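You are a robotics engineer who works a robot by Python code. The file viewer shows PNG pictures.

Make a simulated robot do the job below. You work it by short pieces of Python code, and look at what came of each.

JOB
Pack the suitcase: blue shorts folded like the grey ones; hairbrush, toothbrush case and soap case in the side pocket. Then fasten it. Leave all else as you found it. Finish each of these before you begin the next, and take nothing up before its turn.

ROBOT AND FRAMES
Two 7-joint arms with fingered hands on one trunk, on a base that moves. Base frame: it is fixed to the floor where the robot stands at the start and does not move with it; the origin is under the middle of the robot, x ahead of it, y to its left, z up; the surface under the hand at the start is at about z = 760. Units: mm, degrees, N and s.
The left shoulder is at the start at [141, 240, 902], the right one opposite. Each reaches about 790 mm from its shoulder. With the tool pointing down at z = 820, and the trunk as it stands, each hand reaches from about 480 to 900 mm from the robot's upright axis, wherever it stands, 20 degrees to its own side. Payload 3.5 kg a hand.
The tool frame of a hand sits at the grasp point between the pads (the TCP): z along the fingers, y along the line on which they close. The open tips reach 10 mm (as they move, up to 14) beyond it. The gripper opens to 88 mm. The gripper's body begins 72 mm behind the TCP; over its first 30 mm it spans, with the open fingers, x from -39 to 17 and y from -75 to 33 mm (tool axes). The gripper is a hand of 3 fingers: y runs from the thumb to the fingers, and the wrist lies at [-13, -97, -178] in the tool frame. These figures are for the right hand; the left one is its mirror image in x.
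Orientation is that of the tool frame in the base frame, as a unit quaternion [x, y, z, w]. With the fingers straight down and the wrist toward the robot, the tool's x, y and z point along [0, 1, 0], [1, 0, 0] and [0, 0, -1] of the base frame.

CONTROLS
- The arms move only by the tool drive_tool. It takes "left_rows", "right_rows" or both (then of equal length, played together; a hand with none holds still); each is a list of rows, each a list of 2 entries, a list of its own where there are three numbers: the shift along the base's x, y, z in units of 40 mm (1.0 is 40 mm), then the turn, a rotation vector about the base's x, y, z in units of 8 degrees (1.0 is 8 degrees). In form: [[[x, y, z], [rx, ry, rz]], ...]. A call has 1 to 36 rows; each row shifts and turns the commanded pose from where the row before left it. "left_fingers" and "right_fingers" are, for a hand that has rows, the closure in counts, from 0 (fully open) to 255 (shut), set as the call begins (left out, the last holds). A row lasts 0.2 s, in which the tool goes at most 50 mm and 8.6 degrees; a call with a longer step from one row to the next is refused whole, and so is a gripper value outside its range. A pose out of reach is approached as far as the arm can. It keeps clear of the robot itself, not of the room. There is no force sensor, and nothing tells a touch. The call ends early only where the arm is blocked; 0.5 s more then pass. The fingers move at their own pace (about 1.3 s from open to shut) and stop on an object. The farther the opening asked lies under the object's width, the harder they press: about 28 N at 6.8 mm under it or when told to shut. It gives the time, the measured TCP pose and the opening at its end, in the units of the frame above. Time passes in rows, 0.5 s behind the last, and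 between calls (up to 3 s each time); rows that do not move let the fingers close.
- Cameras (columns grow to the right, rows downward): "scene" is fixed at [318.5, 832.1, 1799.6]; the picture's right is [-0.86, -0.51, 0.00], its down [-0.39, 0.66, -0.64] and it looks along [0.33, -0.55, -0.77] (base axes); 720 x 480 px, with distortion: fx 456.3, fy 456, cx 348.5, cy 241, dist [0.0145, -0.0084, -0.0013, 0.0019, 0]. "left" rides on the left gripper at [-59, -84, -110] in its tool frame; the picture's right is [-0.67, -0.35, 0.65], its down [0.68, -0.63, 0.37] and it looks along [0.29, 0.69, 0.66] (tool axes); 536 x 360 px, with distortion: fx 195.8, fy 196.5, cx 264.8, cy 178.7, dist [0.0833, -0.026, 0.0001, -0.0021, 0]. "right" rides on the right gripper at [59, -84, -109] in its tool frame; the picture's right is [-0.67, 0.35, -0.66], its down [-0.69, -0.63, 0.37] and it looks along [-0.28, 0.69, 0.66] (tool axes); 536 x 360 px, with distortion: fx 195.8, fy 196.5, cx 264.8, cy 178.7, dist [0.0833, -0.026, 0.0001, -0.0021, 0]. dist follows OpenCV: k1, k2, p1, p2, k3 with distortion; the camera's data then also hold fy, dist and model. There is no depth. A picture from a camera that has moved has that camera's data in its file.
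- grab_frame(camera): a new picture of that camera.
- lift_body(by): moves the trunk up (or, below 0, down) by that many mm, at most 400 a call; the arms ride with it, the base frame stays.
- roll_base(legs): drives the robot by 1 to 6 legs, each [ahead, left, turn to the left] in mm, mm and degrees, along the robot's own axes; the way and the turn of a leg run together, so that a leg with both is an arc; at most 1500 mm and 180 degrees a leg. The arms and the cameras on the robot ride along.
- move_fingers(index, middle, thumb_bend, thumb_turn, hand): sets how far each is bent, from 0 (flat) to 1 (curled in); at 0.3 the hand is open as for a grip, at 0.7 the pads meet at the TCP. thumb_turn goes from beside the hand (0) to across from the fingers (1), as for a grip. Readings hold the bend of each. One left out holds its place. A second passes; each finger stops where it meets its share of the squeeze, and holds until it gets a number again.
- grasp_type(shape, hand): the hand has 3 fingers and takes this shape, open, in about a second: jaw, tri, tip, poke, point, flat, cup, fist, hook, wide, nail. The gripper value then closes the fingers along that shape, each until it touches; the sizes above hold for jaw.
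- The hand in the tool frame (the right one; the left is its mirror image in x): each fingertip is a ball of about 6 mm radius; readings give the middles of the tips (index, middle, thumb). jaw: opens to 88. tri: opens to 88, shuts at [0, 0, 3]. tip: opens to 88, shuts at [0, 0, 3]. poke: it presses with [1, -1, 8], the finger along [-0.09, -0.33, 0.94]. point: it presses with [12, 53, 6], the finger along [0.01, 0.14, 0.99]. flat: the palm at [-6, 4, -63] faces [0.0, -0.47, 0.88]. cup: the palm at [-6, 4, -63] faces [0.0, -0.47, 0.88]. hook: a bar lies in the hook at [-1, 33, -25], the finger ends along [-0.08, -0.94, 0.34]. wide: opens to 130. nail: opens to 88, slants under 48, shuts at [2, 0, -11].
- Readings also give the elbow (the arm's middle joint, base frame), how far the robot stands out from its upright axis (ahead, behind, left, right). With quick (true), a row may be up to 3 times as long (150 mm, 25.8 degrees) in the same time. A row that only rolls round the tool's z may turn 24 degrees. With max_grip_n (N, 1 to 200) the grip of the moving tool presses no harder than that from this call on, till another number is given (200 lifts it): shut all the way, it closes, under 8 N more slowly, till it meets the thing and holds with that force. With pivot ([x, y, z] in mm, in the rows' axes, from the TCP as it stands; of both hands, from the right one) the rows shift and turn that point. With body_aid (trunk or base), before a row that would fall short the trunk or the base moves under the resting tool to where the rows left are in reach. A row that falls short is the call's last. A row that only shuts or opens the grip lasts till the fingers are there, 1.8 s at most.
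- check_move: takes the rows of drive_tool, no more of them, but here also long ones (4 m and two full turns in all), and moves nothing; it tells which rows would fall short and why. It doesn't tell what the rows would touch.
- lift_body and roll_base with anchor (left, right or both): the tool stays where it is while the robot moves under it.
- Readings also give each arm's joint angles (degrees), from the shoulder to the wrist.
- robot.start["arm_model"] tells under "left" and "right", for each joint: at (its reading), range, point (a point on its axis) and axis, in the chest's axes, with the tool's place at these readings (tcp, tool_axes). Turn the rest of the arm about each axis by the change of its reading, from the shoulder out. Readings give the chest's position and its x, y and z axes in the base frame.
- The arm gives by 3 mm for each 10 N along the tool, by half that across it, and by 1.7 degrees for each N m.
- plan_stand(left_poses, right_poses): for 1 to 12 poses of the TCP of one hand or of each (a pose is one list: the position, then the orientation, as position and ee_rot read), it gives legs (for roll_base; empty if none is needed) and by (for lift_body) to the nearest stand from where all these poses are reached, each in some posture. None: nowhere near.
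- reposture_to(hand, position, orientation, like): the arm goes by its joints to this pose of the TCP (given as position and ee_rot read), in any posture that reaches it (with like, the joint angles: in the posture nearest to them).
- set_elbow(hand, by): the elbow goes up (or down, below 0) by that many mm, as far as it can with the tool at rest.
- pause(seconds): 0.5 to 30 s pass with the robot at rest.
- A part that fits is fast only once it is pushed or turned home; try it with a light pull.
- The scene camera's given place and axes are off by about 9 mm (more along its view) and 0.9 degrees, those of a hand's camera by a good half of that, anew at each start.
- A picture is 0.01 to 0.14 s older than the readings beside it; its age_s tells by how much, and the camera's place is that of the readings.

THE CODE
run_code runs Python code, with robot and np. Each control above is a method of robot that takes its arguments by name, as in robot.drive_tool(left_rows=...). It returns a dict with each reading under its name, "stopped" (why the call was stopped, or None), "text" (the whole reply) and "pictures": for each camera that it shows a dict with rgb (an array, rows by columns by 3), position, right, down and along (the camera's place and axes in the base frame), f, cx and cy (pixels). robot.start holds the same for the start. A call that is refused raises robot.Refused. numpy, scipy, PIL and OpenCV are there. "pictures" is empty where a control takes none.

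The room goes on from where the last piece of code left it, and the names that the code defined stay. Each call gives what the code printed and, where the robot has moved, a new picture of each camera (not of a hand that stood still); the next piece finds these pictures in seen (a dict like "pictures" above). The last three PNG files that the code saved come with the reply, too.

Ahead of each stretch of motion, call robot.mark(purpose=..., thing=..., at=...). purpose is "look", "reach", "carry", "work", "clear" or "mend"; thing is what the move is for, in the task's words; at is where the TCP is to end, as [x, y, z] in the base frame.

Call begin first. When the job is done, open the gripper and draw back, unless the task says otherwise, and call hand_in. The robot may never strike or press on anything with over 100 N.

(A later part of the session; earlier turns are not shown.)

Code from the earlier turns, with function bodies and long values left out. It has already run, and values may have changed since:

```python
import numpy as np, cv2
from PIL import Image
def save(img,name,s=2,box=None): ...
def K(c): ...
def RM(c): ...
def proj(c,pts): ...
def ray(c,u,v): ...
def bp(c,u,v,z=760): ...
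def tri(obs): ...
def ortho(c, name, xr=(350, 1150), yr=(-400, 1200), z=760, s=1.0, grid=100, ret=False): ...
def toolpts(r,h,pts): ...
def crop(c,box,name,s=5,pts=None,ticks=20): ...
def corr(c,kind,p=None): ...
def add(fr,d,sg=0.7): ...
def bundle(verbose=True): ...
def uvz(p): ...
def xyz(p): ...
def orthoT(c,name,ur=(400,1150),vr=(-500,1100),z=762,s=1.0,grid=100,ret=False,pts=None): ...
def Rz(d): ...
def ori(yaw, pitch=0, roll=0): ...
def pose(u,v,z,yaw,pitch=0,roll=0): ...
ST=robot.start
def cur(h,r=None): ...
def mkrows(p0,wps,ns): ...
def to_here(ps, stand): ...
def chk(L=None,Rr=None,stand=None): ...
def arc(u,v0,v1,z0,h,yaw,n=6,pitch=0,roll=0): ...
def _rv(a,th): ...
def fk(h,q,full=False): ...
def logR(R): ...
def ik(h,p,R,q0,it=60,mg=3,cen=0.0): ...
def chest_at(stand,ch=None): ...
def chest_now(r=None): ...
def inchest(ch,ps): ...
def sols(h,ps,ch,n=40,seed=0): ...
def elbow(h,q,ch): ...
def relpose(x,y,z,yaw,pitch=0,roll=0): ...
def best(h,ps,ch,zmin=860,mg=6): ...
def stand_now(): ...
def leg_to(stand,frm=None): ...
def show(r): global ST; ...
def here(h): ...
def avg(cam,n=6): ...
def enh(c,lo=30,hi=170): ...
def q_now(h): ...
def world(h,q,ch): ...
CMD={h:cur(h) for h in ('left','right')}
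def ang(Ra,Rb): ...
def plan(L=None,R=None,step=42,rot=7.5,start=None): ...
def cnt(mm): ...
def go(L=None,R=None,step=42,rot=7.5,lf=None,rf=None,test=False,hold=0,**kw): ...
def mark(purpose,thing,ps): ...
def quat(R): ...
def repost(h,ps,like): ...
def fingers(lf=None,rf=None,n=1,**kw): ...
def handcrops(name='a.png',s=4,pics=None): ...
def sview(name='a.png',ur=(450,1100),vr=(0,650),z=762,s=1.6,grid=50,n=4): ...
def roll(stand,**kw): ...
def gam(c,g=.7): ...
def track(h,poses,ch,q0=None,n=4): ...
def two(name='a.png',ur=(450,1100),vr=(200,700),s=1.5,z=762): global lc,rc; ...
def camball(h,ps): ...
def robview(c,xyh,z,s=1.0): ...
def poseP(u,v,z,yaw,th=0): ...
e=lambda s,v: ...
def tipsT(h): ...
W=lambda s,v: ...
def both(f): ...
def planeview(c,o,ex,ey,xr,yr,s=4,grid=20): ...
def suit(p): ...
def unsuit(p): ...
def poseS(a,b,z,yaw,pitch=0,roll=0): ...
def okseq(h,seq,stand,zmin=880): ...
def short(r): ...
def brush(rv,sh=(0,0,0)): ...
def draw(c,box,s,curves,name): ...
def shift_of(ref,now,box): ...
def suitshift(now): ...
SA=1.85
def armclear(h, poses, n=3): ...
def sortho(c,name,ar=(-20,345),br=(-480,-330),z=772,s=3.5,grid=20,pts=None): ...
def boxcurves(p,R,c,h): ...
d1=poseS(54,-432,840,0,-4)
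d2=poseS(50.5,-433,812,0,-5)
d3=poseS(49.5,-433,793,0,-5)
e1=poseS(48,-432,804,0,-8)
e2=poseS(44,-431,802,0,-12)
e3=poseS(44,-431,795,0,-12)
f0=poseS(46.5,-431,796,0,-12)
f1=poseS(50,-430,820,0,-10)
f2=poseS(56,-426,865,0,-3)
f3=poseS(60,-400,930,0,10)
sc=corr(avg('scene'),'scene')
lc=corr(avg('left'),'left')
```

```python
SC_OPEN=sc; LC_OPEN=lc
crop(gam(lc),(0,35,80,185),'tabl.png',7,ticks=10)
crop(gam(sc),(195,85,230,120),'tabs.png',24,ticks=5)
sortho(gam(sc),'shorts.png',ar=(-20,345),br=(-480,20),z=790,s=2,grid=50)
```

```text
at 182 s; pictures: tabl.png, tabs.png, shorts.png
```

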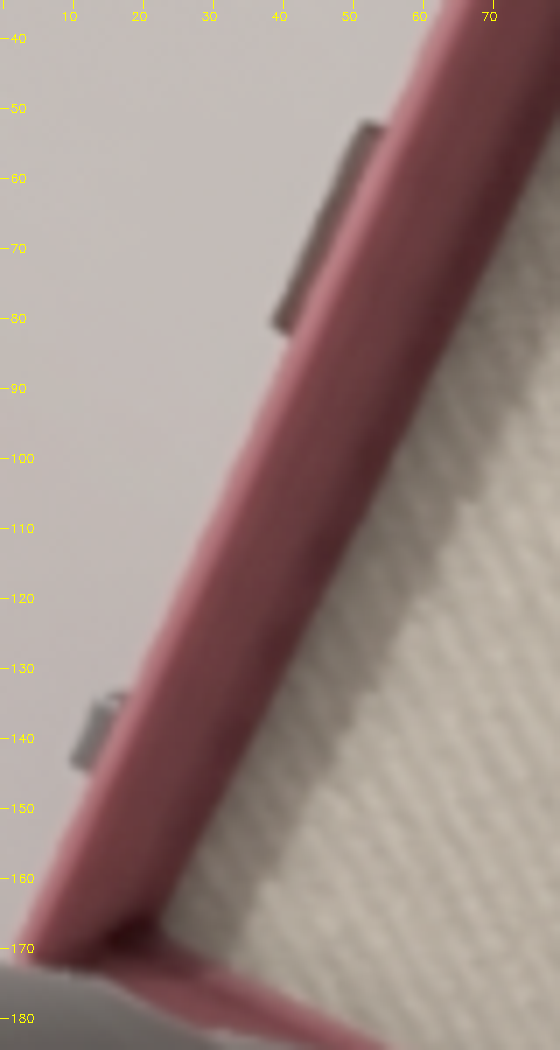

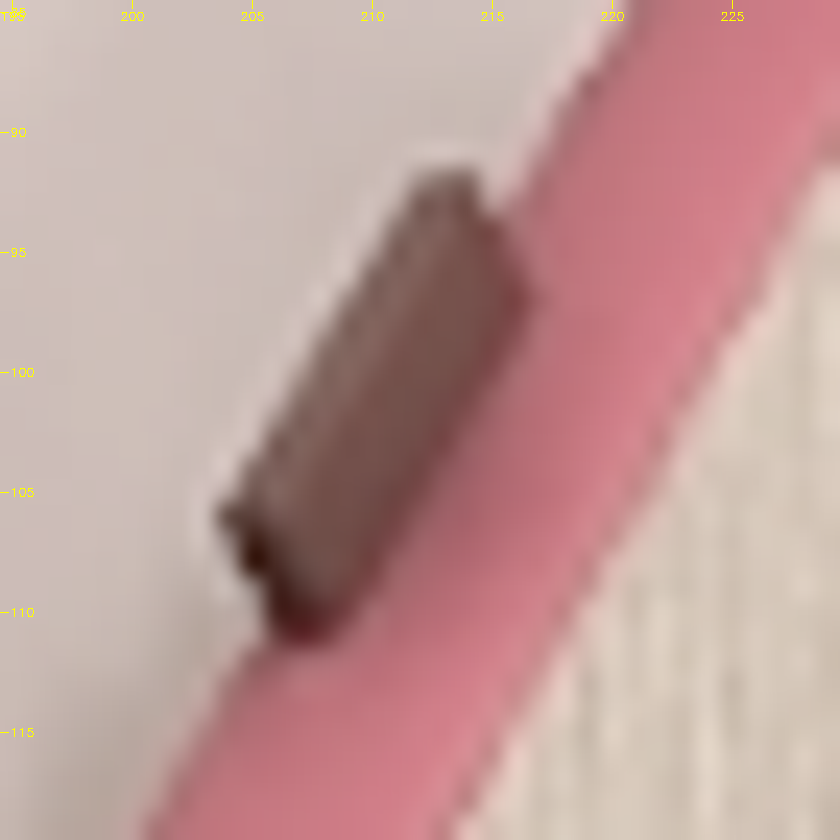

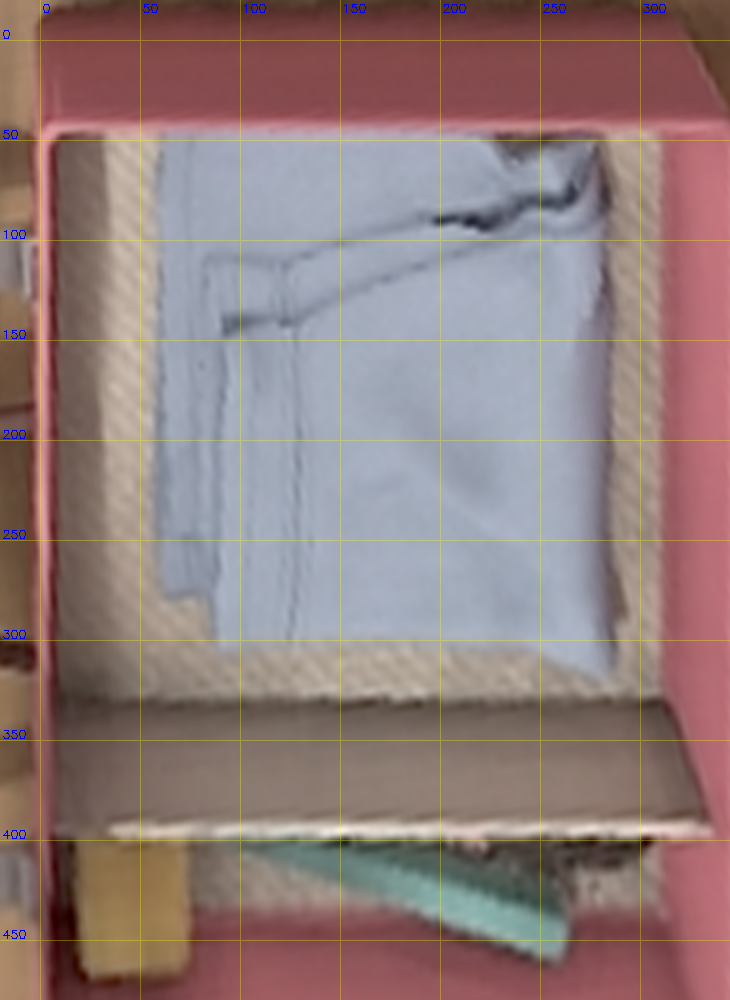

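```python
HA,HZ=332.5,850.
def lidc(p,phi=102.4):
    s=unsuit(p); d=np.array([-(s[0]-HA),s[2]-HZ]); f=np.radians(phi)
    return np.array([d@[np.cos(f),np.sin(f)],d@[-np.sin(f),np.cos(f)],s[1]])
def lidp(r,n,b,phi):
    f=np.radians(phi); return np.array([HA-(r*np.cos(f)-n*np.sin(f)),b,HZ+r*np.sin(f)+n*np.cos(f)])
for nm,o in dict(tabR=[(sc,214.2,91.6),(lc,51.8,51.3)],tabL=[(sc,205.3,106),(lc,38.5,81)],lidTL=[(sc,185,169.5),(lc,2,171.5)],catchL=[(sc,194,144.5),(lc,9.5,144)],lidBR=[(sc,284.5,151),(lc,286,107)],baseBR=[(sc,287.7,153.5),(lc,290,112)]).items():
    p,e=tri(o); print(nm,unsuit(p),e,lidc(p))
def bpb(c,u,v,b):
    o=unsuit(c['position']); d=unsuit(c['position']+ray(c,u,v))-o; return suit(o+d*(b-o[1])/d[1])
for nm,(u,v,b) in dict(TLrim=(185,170,0),TLouter=(172,170.5,0),BLrim=(243,266.5,0),tabbaseL=(208.5,111.3,-205),tabbaseLo=(206,111,-205),tabtipLo=(203.5,105.8,-205),tabtipL=(205.3,106,-205)).items():
    p=bpb(sc,u,v,b); print(nm,unsuit(p),lidc(p))
```

```text
tabR [ 428.  -267.8 1185.5] [0.3, 0.3] [ 348.2   21.2 -267.8]
tabL [ 428.7 -207.7 1185.9] [0.3, 0.3] [ 348.7   21.8 -207.7]
lidTL [ 405.1   -8.8 1172.6] [1.1, 1.1] [330.6   1.7  -8.8]
catchL [ 408.3  -76.2 1180.6] [0.8, 0.8] [339.2   3.  -76.2]
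lidBR [ 337.6 -470.7  854.2] [0.6, 0.6] [   5.2    4.1 -470.7]
baseBR [ 327.5 -469.5  845.8] [0.9, 0.9] [  -5.2   -4.  -469.5]
TLrim [ 399.9    0.  1178.2] [335.   -4.7   0. ]
TLouter [ 428.9    0.  1172.8] [336.   24.8   0. ]
BLrim [333.6  -0.  863.4] [13.4 -1.8 -0. ]
tabbaseL [ 422.8 -205.  1174.5] [ 336.4   18.5 -205. ]
tabbaseLo [ 428.8 -205.  1174.7] [ 337.8   24.3 -205. ]
tabtipLo [ 431.4 -205.  1188.3] [ 351.6   24.  -205. ]
tabtipL [ 427.2 -205.  1188.2] [ 350.6   19.9 -205. ]
at 182 s; pictures: none, as the robot has not moved
```

```python
def lidpose(r,n,phi,pitch,b=-237,yaw=0,roll=0):
    s=lidp(r,n,b,phi); return poseS(s[0],s[1],s[2],yaw,pitch,roll)
def PS(ps,h='left'):
    r=robot.plan_stand(**{h+'_poses':[[float(x) for x in p[0]]+quat(p[1]) for p in ps]})
    return {k:v for k,v in r.items() if k in('legs','by')}, r['text'][:300]
for pit in (0,15,30,45,60):
    p=lidpose(343,23,102.4,pit); print(pit,uvz(p[0]),PS([p]))
    print('   ',short(chk(L=[p],stand=(165,-440,0))))
```

```text
0 [1061.  -198.8 1180.1] ({'legs': [[300.0, 150.0, 0.0], [0.0, 0.0, -60.0]], 'by': 100.0}, 'legs: [[300.0, 150.0, 0.0], [0.0, 0.0, -60.0]]\nby: 100.0')
    left hand would fall short: row 1 (row 1: the arm is stretched; short by 241.0 mm and 6.0 degrees; no clear posture reaches the last pose from here; it does with the base 300.0 mm ahead and 0.0 to the left; with body_aid the robot looks for a place from which the rows are in reach)
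15 [1061.  -198.8 1180.1] ({'legs': [[300.0, 75.0, 0.0], [0.0, 0.0, -60.0]], 'by': 100.0}, 'legs: [[300.0, 75.0, 0.0], [0.0, 0.0, -60.0]]\nby: 100.0')
    left hand would fall short: row 1 (row 1: the arm is stretched; short by 197.0 mm and 2.0 degrees; no clear posture reaches the last pose from here; it does with the base 200.0 mm ahead and 0.0 to the left and the trunk moved by 150.0; with body_aid the robot looks for a place from which the rows are in reach)
30 [1061.  -198.8 1180.1] ({'legs': [[300.0, 0.0, 0.0], [0.0, 0.0, -30.0]], 'by': 100.0}, 'legs: [[300.0, 0.0, 0.0], [0.0, 0.0, -30.0]]\nby: 100.0')
    left hand would fall short: row 1 (row 1: the arm is stretched; short by 135.0 mm and 6.0 degrees; no clear posture reaches the last pose from here; it does with the base 200.0 mm ahead and 0.0 to the left; with body_aid the robot looks for a place from which the rows are in reach)
45 [1061.  -198.8 1180.1] ({'legs': [[300.0, 0.0, 0.0], [0.0, 0.0, -15.0]], 'by': 100.0}, 'legs: [[300.0, 0.0, 0.0], [0.0, 0.0, -15.0]]\nby: 100.0')
    left hand would fall short: row 1 (row 1: the arm is stretched; short by 57.0 mm and 5.0 degrees; no clear posture reaches the last pose from here; it does with the base 100.0 mm ahead and 0.0 to the left; with body_aid the robot looks for a place from which the rows are in reach)
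60 [1061.  -198.8 1180.1] ({'legs': [[225.0, 0.0, 0.0], [0.0, 0.0, -30.0]], 'by': 0.0}, 'legs: [[225.0, 0.0, 0.0], [0.0, 0.0, -30.0]]\nby: 0.0')
    every row is in reach
at 182 s; pictures: scene
```

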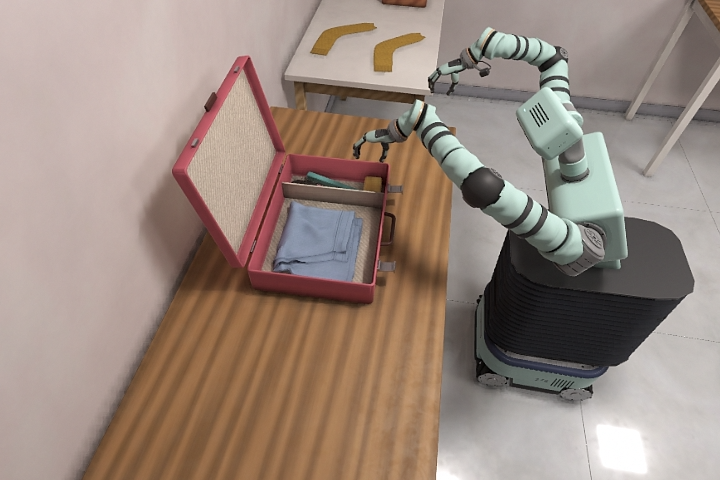

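```python
FT=np.array([0,14.,3]); TT=np.array([0,-42.,3])
def bytip(tip,s,pitch,yaw=0):
    R=ori(yaw+SA,pitch,0); return (suit(s)-R@tip,R)
def fpose(r,n,phi,pitch=45,b=-237): return bytip(FT,lidp(r,n,b,phi),pitch)
def tpose(r,n,phi,pitch=45,b=-237): return bytip(TT,lidp(r,n,b,phi),pitch)
G=fpose(334,42,102.4); PRE=(G[0]-G[1][:,2]*65,G[1])
arc1=[fpose(333,38,96),fpose(332,38,90),fpose(332,39,84),fpose(332,41,78),fpose(330,43,71),fpose(328,46,64),tpose(311,-6.5,57)]
arc2=[tpose(312,-6.5,50),tpose(312,-7,43),tpose(313,-8,36),tpose(314,-10,29),tpose(316,-12,22),tpose(318,-13,15),tpose(320,-15,9)]
end=[bytip(TT,[9,-237,861],45),bytip(TT,[-9,-237,850],45)]
for nm,p in [('PRE',PRE),('G',G),('a1',arc1[-1]),('e',end[-1])]: print(nm,uvz(p[0]))
for st in [(172,-280,-22),(170,-300,-25),(172,-330,-15)]:
    print(st,short(chk(L=[PRE,G]+arc1,stand=st)))
    track('left',[PRE,G,arc1[3],arc1[-1]],chest_at(st))
for st in [(20,-300,0),(30,-320,0),(20,-270,-8)]:
    print(st,short(chk(L=[arc1[-1]]+arc2+end,stand=st)))
    track('left',[arc1[-1],arc2[2],arc2[5],end[-1]],chest_at(st))
```

```text
PRE [1019.7 -200.2 1205.4]
G [1065.6 -198.7 1159.4]
a1 [ 817.8 -206.7 1139.1]
e [ 651.2 -212.1  881.8]
(172, -280, -22) every row is in reach
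   left [1019.7 -200.2 1205.4] q [144.8  72.6 -70.4  62.1  68.6 -80.1  63.8] err 0 0 elbow [ 665.5  -45.8 1075. ] wrist [ 825.1 -193.8 1262.5]
   left [1065.6 -198.7 1159.4] q [133.4  69.8 -60.4  57.4  60.1 -73.   60. ] err 0 0 elbow [ 686.8  -57.9 1041.8] wrist [ 871.  -192.3 1216.5]
   left [ 924.1 -203.3 1175.5] q [ 130.8   81.5  -49.    93.4   74.8 -107.1   82.7] err 0 0 elbow [ 664.5    2.4 1036.1] wrist [ 729.4 -196.8 1232.6]
   left [ 817.8 -206.7 1139.1] q [ 133.6   89.8  -49.   118.7   95.2 -129.   108.2] err 0 0 elbow [ 638.5   39.4 1038.8] wrist [ 623.2 -200.3 1196.3]
(170, -300, -25) every row is in reach
   left [1019.7 -200.2 1205.4] q [144.1  79.7 -69.   65.1  69.5 -80.6  61.1] err 0 0 elbow [ 666.7  -56.  1066.4] wrist [ 825.1 -193.8 1262.5]
   left [1065.6 -198.7 1159.4] q [131.7  77.4 -59.1  60.7  62.  -73.   57.7] err 0 0 elbow [ 686.6  -66.3 1035.8] wrist [ 871.  -192.3 1216.5]
   left [ 924.1 -203.3 1175.5] q [ 128.9   89.5  -47.4   95.5   76.7 -105.1   79.7] err 0 0 elbow [ 657.8   -6.6 1029.7] wrist [ 729.4 -196.8 1232.6]
   left [ 817.8 -206.7 1139.1] q [ 128.6   98.4  -43.   120.3   96.  -125.7  103.1] err 0 0 elbow [ 628.2   31.3 1026.4] wrist [ 623.2 -200.3 1196.2]
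(172, -330, -15) every row is in reach
   left [1019.7 -200.2 1205.4] q [144.7  66.5 -70.1  55.7  70.1 -73.2  58.1] err 0 0 elbow [ 643.6  -67.7 1078.9] wrist [ 825.1 -193.8 1262.5]
   left [1065.6 -198.7 1159.4] q [134.9  62.5 -60.7  49.5  61.5 -66.1  53.5] err 0 0 elbow [ 666.1  -83.7 1047. ] wrist [ 871.  -192.3 1216.5]
   left [ 924.1 -203.3 1175.5] q [130.9  77.5 -49.3  90.   73.4 -99.5  77.6] err 0 0 elbow [ 638.    -7.5 1036.9] wrist [ 729.4 -196.8 1232.6]
   left [ 817.8 -206.7 1139.1] q [ 130.1   87.5  -46.   116.4   90.1 -119.1  100.3] err 0 0 elbow [ 607.    35.8 1033.4] wrist [ 623.2 -200.3 1196.2]
(20, -300, 0) every row is in reach
   left [ 817.8 -206.7 1139.1] q [142.6  48.8 -73.9  65.6  65.4 -74.3  78.9] err 0 0 elbow [ 450.    -8.1 1071.3] wrist [ 623.1 -200.3 1196.2]
   left [ 734.8 -209.4 1059.3] q [130.3  59.1 -64.6 100.9  64.  -97.2 101.5] err 0 0 elbow [ 450.    54.  1025.2] wrist [ 540.1 -203.  1116.5]
   left [ 682.2 -211.1  951.6] q [ 115.8   60.8  -62.8  122.1   59.3 -112.5  119.6] err 0 0 elbow [455.8  77.4 964.8] wrist [ 487.5 -204.7 1008.7]
   left [ 651.2 -212.1  881.8] q [ 101.3   56.8  -59.2  130.9   52.6 -123.4  125.8] err 0 0 elbow [460.   78.5 896.9] wrist [ 456.6 -205.7  939. ]
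(30, -320, 0) every row is in reach
   left [ 817.8 -206.7 1139.1] q [142.   53.3 -73.2  70.8  66.4 -75.5  79.5] err 0 0 elbow [ 454.1   -5.4 1070. ] wrist [ 623.2 -200.3 1196.2]
   left [ 734.8 -209.4 1059.3] q [129.7  63.3 -64.  104.7  65.3 -96.9 101.4] err 0 0 elbow [ 449.4   53.8 1025. ] wrist [ 540.1 -203.  1116.5]
   left [ 682.2 -211.1  951.6] q [ 115.2   65.4  -62.4  125.9   60.2 -111.3  119.8] err 0 0 elbow [452.6  77.6 968.3] wrist [ 487.5 -204.7 1008.7]
   left [ 651.2 -212.1  881.8] q [ 100.7   61.6  -59.   134.9   53.5 -122.2  126.7] err 0 0 elbow [457.5  79.4 903.9] wrist [ 456.6 -205.7  939. ]
(20, -270, -8) every row is in reach
   left [ 817.8 -206.7 1139.1] q [142.1  59.  -74.5  74.8  66.5 -82.   84.1] err 0 0 elbow [ 476.4   11.8 1069.8] wrist [ 623.2 -200.3 1196.2]
   left [ 734.8 -209.4 1059.3] q [ 130.    67.8  -65.   107.1   68.1 -104.4  106.4] err 0 0 elbow [ 476.7   62.6 1027.2] wrist [ 540.1 -203.  1116.5]
   left [ 682.2 -211.1  951.6] q [ 116.6   69.3  -64.5  127.9   65.7 -119.9  127.2] err 0 0 elbow [483.3  80.8 977.4] wrist [ 487.5 -204.7 1008.7]
   left [ 651.2 -212.1  881.8] q [ 102.3   65.   -61.3  136.5   61.5 -133.2  137.1] err 0 0 elbow [492.6  78.4 916.4] wrist [ 456.6 -205.7  939. ]
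at 182 s; pictures: scene
```

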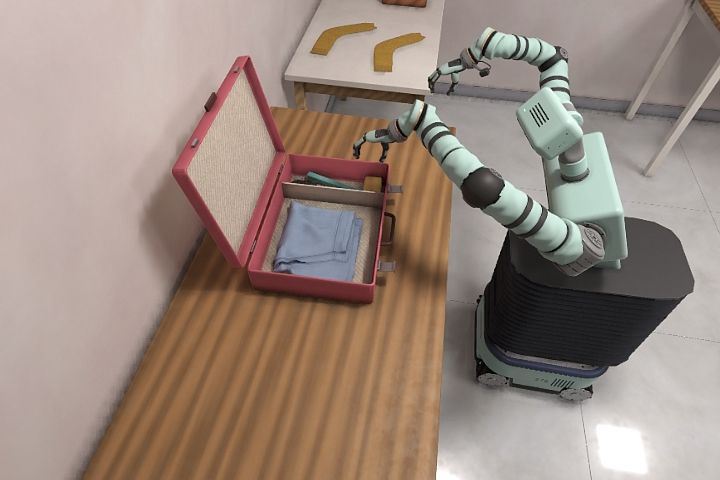

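```python
mark('reach','suitcase lid',PRE)
roll((172,-330,-15))
m1=pose(880,-400,1110,-6,30); m2=pose(975,-225,1215,1,44)
armclear('left',[m1,m2,PRE])
go(L=[m1,m2,PRE],step=[48,45,25],lf=cnt(74),max_grip_n=15)
sc=corr(avg('scene'),'scene'); lc=corr(avg('left'),'left')
Image.fromarray(gam(lc)['rgb']).resize((1072,720),Image.BICUBIC).save('lc.png')
crop(gam(sc),(165,45,305,165),'lid.png',7,ticks=10)
```

```text
stopped: None t 184.1 stand [ 168.2 -327.9  -14.4]
left uvz [ 859.  -530.8  929.6] open 57.1 q [ 148.8   36.  -100.4   71.2  105.3  -81.1   96.3] elbow [ 636.3 -220.6 1089.8]
right uvz [ 599.3 -815.5  955.9] open 40.7 q [112.4 117.6 -54.9 118.5 121.1 -82.7  56.1] elbow [ 216.8 -876.7 1017.7]
left arm axis to suitcase 212, to table 177 (radius ~55) end q [156.   65.7 -98.1  53.7  80.6 -61.   60.6] elbow [ 613.2  -67.4 1115.3]
stopped: None t 187.4 stand [ 168.1 -327.9  -14.4]
left uvz [1020.5 -198.2 1205.5] open 73.5 q [149.8  66.4 -82.8  55.   74.7 -67.5  59.7] elbow [ 623.7  -63.3 1100.7]
right uvz [ 600.3 -814.9  954.7] open 40.7 q [112.4 117.6 -55.  118.5 121.1 -82.5  55.9] elbow [ 216.8 -876.7 1017.7]
left err uvz [0.8 2.  0.1] deg 0.1 tips [ -4.8  43.2   3.5  10.2  42.5   4.2   0.5 -43.5   1.6]
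at 187 s; pictures: scene, right, left, lc.png, lid.png
```

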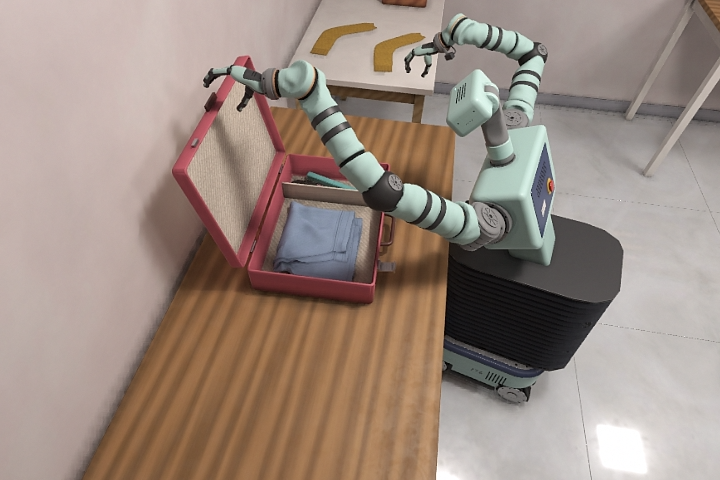

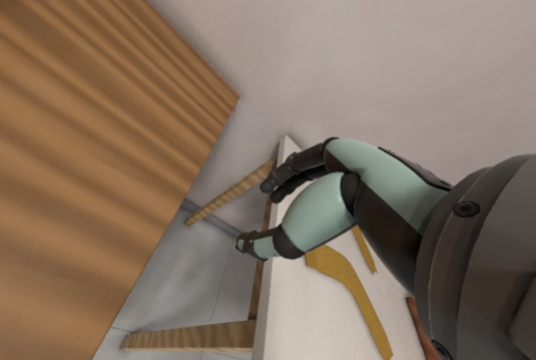

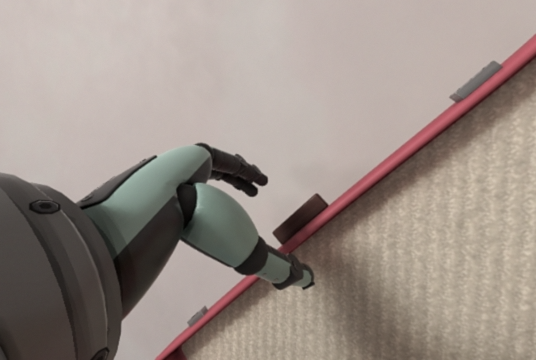

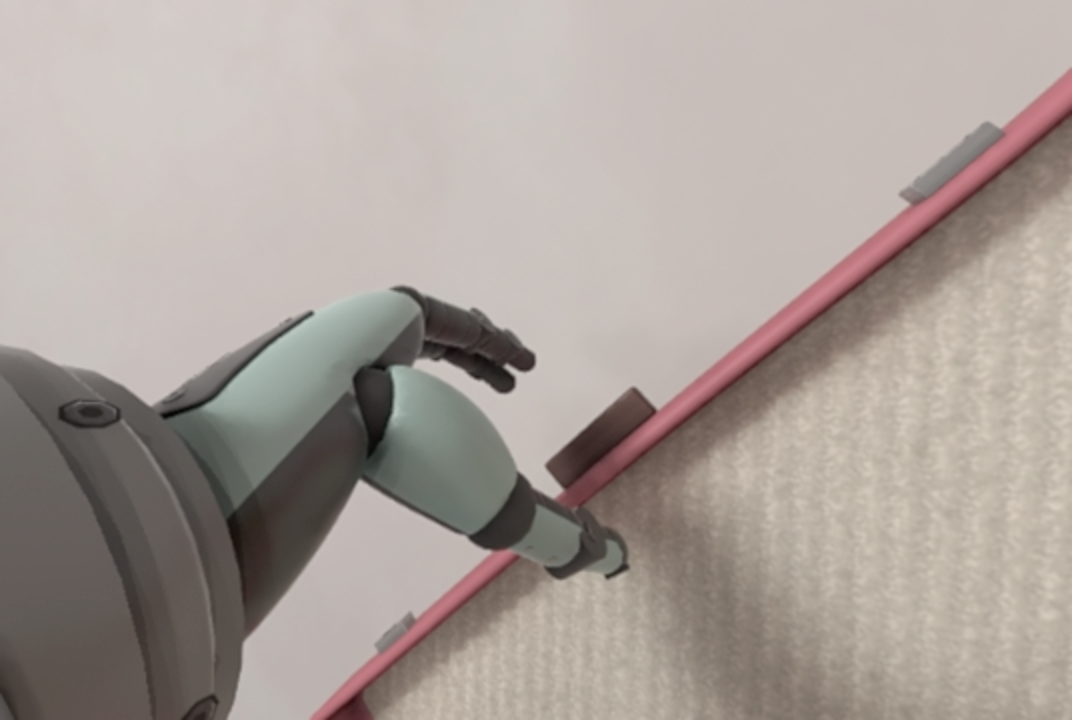

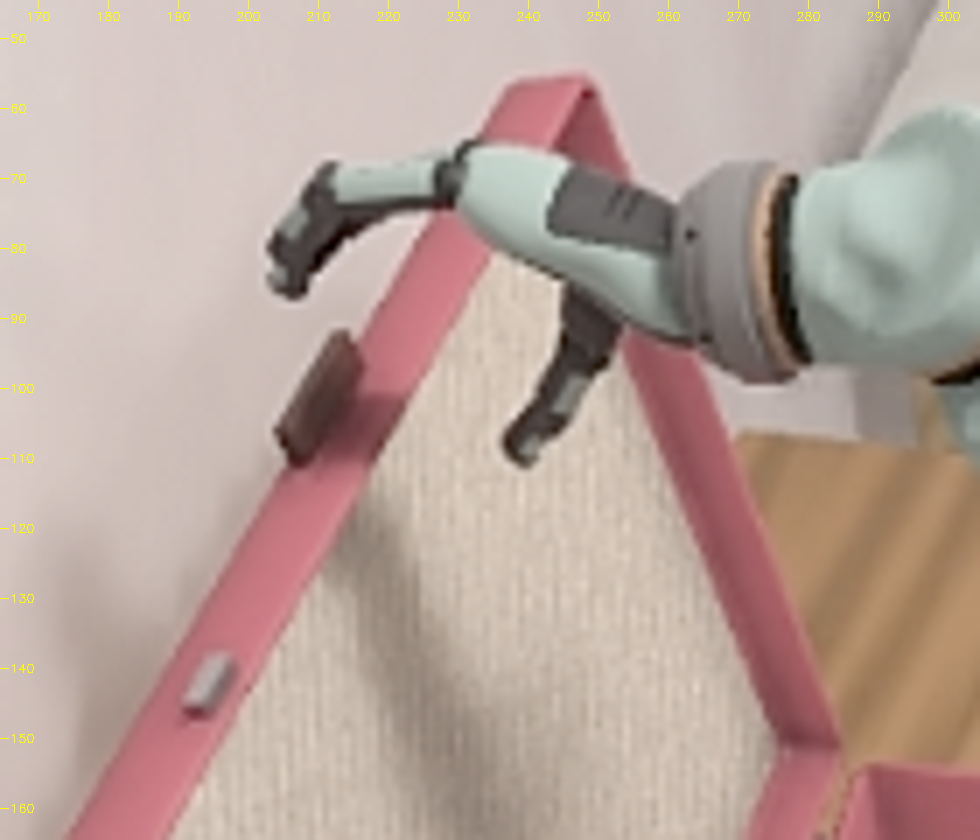

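```python
LC_TAB=lc
for nm,o in dict(tabR=[(sc,214.2,91.6),(lc,317.5,193)],tabL=[(sc,205.3,106),(lc,272.3,232.3)],tabR2=[(LC_OPEN,51.8,51.3),(lc,317.5,193)],tabL2=[(LC_OPEN,38.5,81),(lc,272.3,232.3)]).items():
    p,e=tri(o); print(nm,unsuit(p),e,lidc(p))
def lidview(c,name,n,phi,rr=(300,370),br=(-420,-40),s=3):
    o=suit(lidp(0,n,0,phi)); er=suit(lidp(1,n,0,phi))-o; eb=suit(lidp(0,n,1,phi))-o
    im=planeview(c,o,-eb,-er,(-br[1],-br[0]),(-rr[1],-rr[0]),s=s,grid=10)
    if name: Image.fromarray(im).save(name)
    return im
Image.fromarray(np.vstack([lidview(gam(lc),None,0,102.4,br=(-420,-170),s=5),lidview(gam(lc),None,21,102.4,br=(-420,-170),s=5)])).save('lv.png')
print([lidc(q) for q in toolpts(ST,'left',ST['left_fingertips'])], lidc(lc['position']))
```

```text
tabR [ 427.4 -266.7 1188. ] [1.2, 1.2] [ 350.5   20.1 -266.7]
tabL [ 428.1 -206.4 1188.5] [1.2, 1.2] [ 351.2   20.7 -206.4]
tabR2 [ 434.  -265.8 1187.4] [0.6, 0.6] [ 351.3   26.6 -265.8]
tabL2 [ 435.5 -203.7 1188. ] [0.2, 0.2] [ 352.2   28.  -203.7]
[array([ 393.7,    4.1, -239.8]), array([ 392.7,    4.3, -224.8]), array([ 321.6,  -44.1, -234.6])] [ 352.8 -165.1 -295.5]
at 187 s; pictures: lv.png
```

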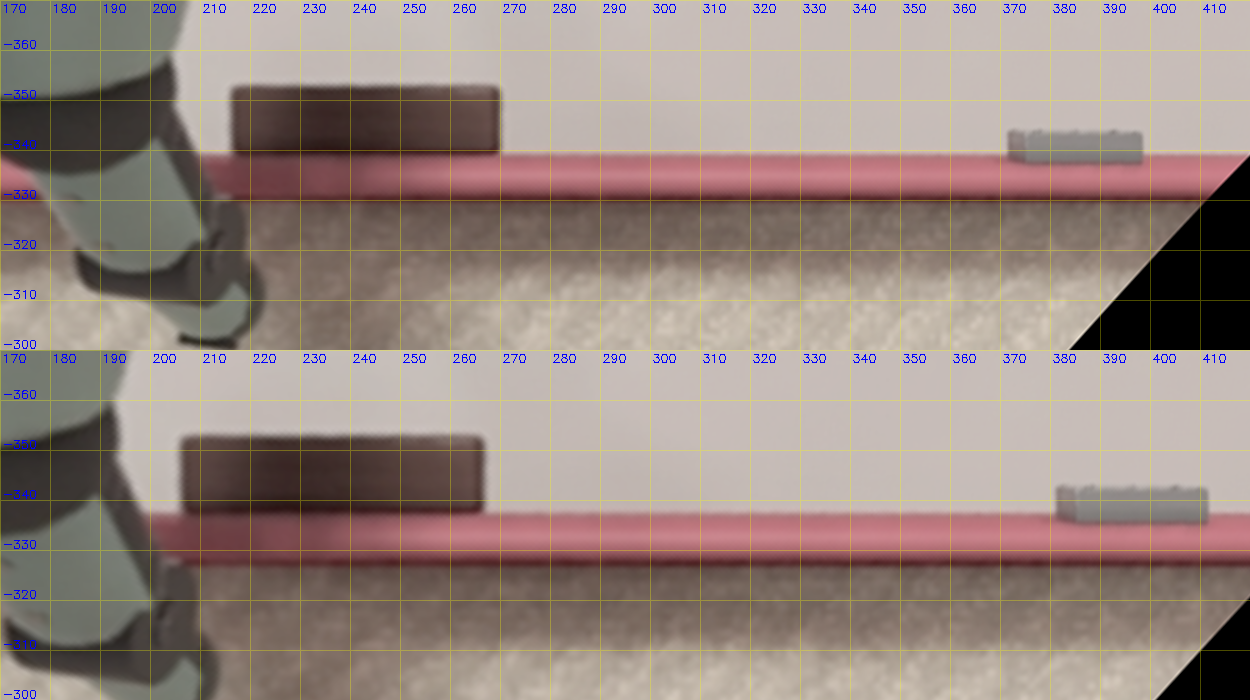

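```python
G=fpose(338,42,102.4,b=-238)
mark('reach','suitcase lid',G)
go(L=[G],step=20)
r=robot.move_fingers(index=.62,middle=.62,hand='left'); show(r)
print(ST['left_fingertips'],ST['left_bend'],[lidc(q) for q in toolpts(ST,'left',ST['left_fingertips'])])
sc=corr(avg('scene'),'scene'); lc=corr(avg('left'),'left')
Image.fromarray(gam(lc)['rgb']).resize((1072,720),Image.BICUBIC).save('lc.png')
crop(gam(sc),(165,55,285,155),'lid.png',8,ticks=10)
```

```text
stopped: None t 188.6 stand [ 168.1 -327.9  -14.4]
left uvz [1067.4 -199.3 1163.4] open 73.5 q [143.7  62.1 -82.6  46.2  71.2 -57.9  55.7] elbow [ 643.1  -80.1 1079.8]
right uvz [ 600.1 -814.9  954.9] open 40.7 q [112.4 117.7 -55.  118.5 121.1 -82.6  55.9] elbow [ 216.8 -876.7 1017.7]
left err uvz [0.9 0.4 0.1] deg 0.2 tips [ -4.8  43.2   3.5  10.2  42.5   4.2   0.5 -43.5   1.6]
stopped: None t 189.9 stand [ 168.1 -327.9  -14.4]
left uvz [1068.2 -198.4 1163.5] open 44.0 q [143.6  61.9 -82.5  45.9  71.2 -57.7  55.6] elbow [ 645.4  -79.9 1080.9]
right uvz [ 600.1 -815.   954.7] open 40.7 q [112.4 117.7 -55.  118.5 121.1 -82.5  55.9] elbow [ 216.8 -876.7 1017.7]
[[-5.5, 15.1, 3.1], [9.9, 16.3, 3.0], [0.5, -43.5, 1.6]] [0.62, 0.61, 0.37, 0.98] [array([ 339.4,   44.2, -242.3]), array([ 340.5,   44.8, -226.9]), array([ 290.8,   11.5, -236.3])]
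at 190 s; pictures: scene, left, lc.png, lid.png
```

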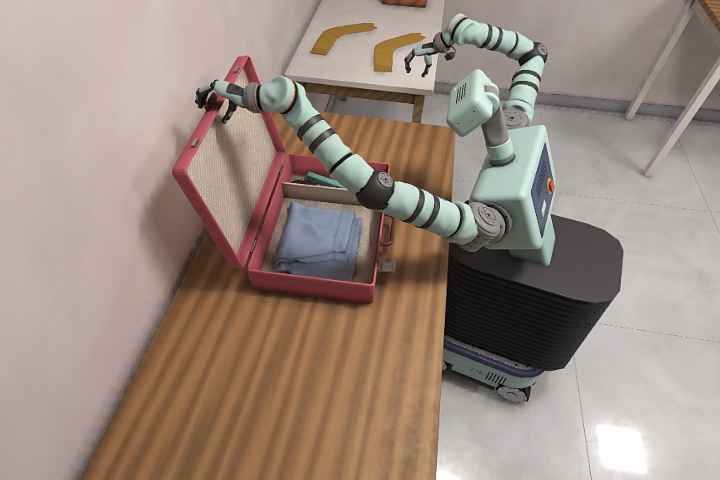

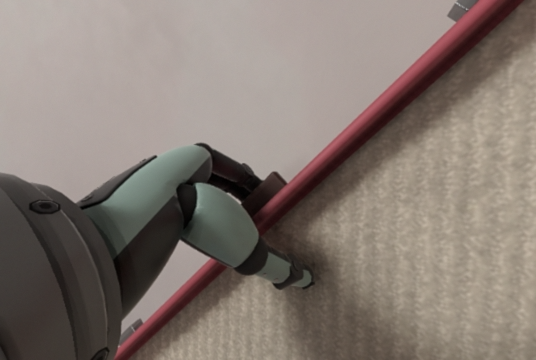

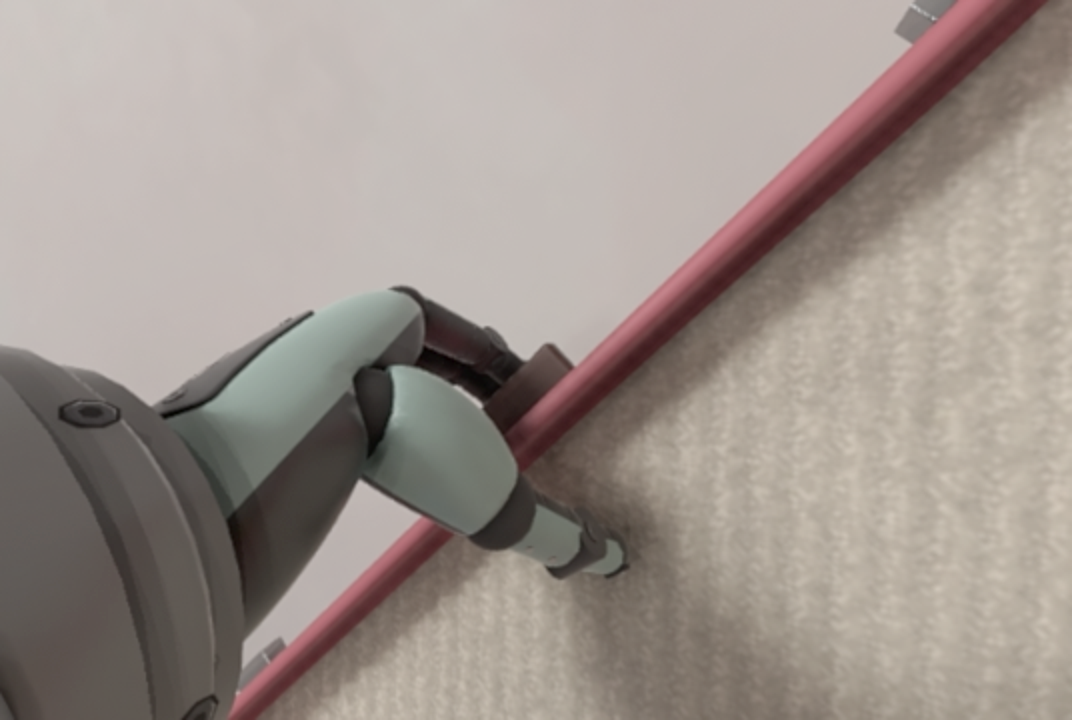

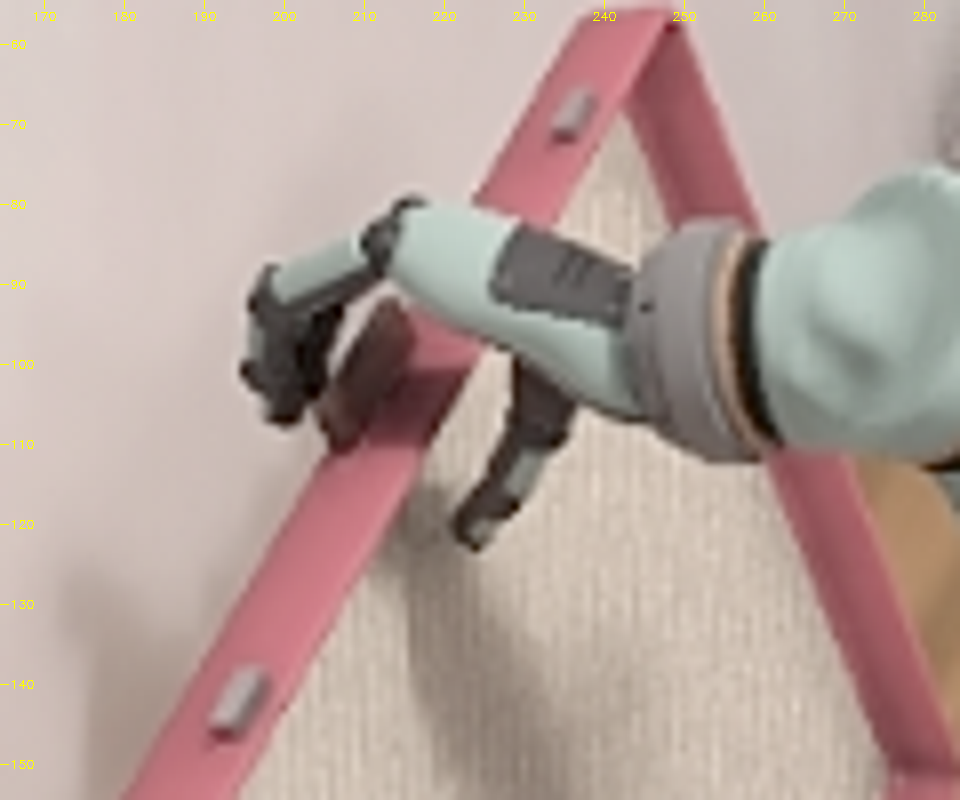

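```python
B=-238
arc1=[fpose(336,38,97,b=B),fpose(335,38,90,b=B),fpose(335,39,84,b=B),fpose(335,41,78,b=B),fpose(333,43,71,b=B),fpose(330,46,64,b=B),tpose(312,-6.5,57,b=B)]
mark('work','suitcase lid',arc1[-1])
go(L=arc1,step=[14,21,19,19,21,21,21])
sc=corr(avg('scene'),'scene'); lc=corr(avg('left'),'left')
Image.fromarray(gam(lc)['rgb']).resize((1072,720),Image.BICUBIC).save('lc.png')
crop(gam(sc),(230,70,420,310),'lid.png',4,ticks=10)
print(ST['left_fingertips'],ST['left_bend'])
```

```text
stopped: None t 194.0 stand [ 168.1 -327.9  -14.4]
left uvz [ 818.3 -207.3 1141.8] open 44.8 q [ 152.9   90.9  -75.5  116.5   87.8 -106.9  100.8] elbow [ 565.5   52.2 1071.9]
right uvz [ 600.2 -814.7  954.9] open 40.7 q [112.5 117.5 -54.9 118.3 121.2 -82.8  56. ] elbow [ 215.3 -876.2 1015.5]
left err uvz [1.  0.5 1.9] deg 0.2 tips [ -5.5  15.1   3.1   9.2  14.5   3.7   0.1 -44.8   2. ]
[[-5.5, 15.1, 3.1], [9.2, 14.5, 3.7], [0.1, -44.8, 2.0]] [0.62, 0.62, 0.37, 0.99]
at 194 s; pictures: scene, left, lc.png, lid.png
```

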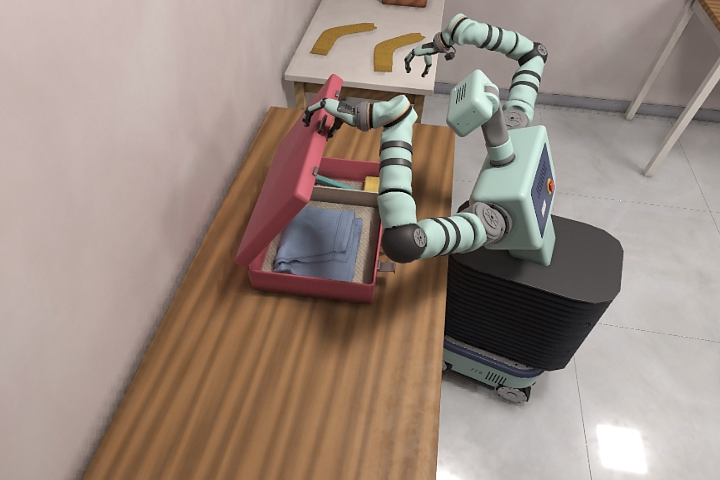

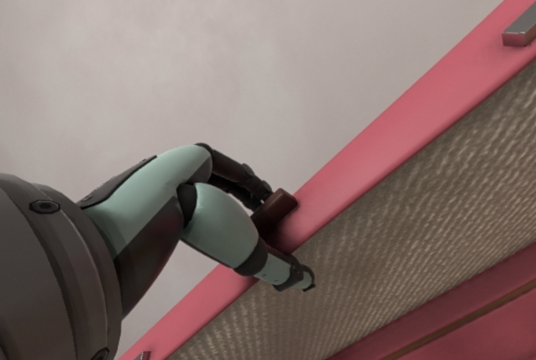

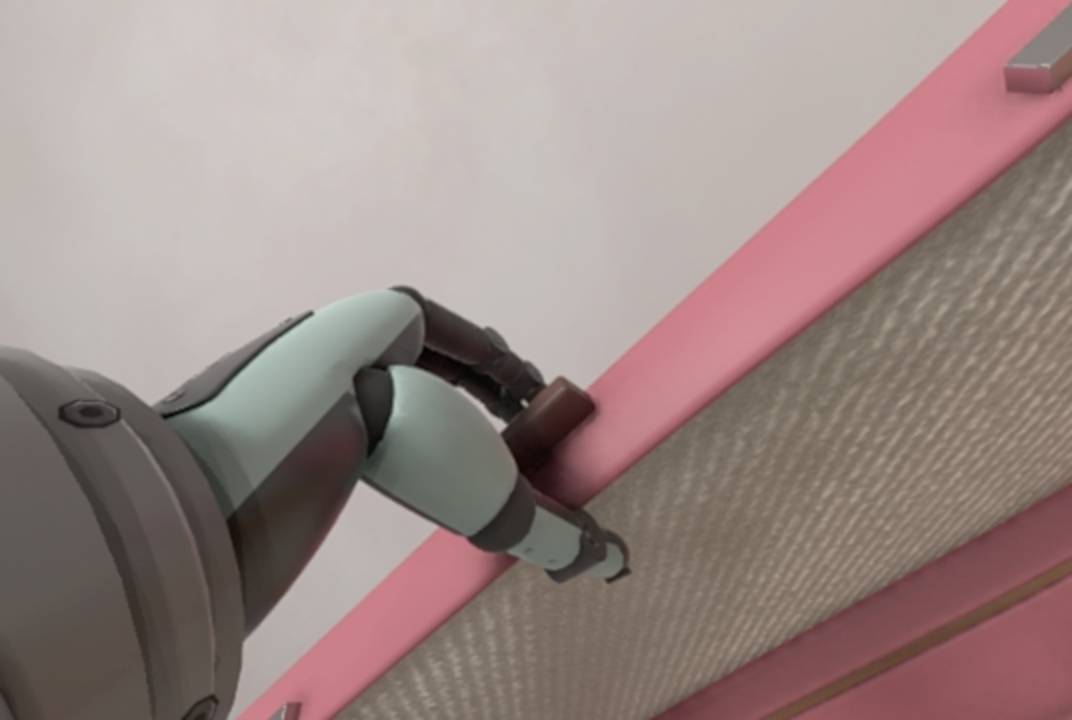

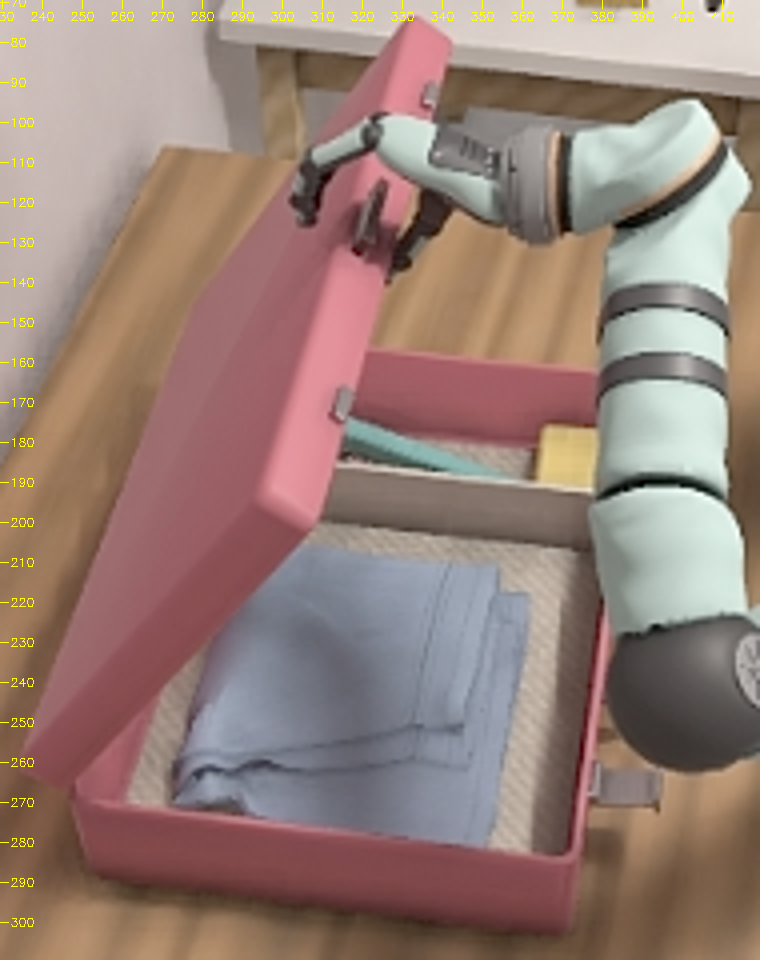

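```python
keep=CMD['left']
mark('work','suitcase lid',keep)
roll((20,-305,0),anchor='left')
print(uvz(cur('left')[0]-keep[0]),ang(cur('left')[1],keep[1]))
sc=corr(avg('scene'),'scene'); lc=corr(avg('left'),'left')
Image.fromarray(gam(lc)['rgb']).resize((1072,720),Image.BICUBIC).save('lc.png')
crop(gam(sc),(280,80,400,180),'lid.png',8,ticks=10)
print(ST['left_fingertips'],ST['left_bend'])
```

```text
stopped: None t 197.8 stand [  20.5 -302.8    0. ]
left uvz [ 817.8 -208.9 1142.6] open 44.8 q [143.2  49.7 -75.4  66.2  66.3 -73.7  79.2] elbow [ 442.3  -10.6 1079. ]
right uvz [ 558.2 -669.8  955.6] open 40.7 q [112.5 117.6 -54.8 118.4 121.3 -82.8  56. ] elbow [ 202.5 -824.7 1016.8]
[ 0.5 -1.2  2.7] 0.19634161107096446
[[-5.5, 15.1, 3.1], [9.2, 14.5, 3.7], [0.1, -44.8, 2.0]] [0.62, 0.62, 0.37, 0.99]
at 198 s; pictures: scene, right, lc.png, lid.png
```

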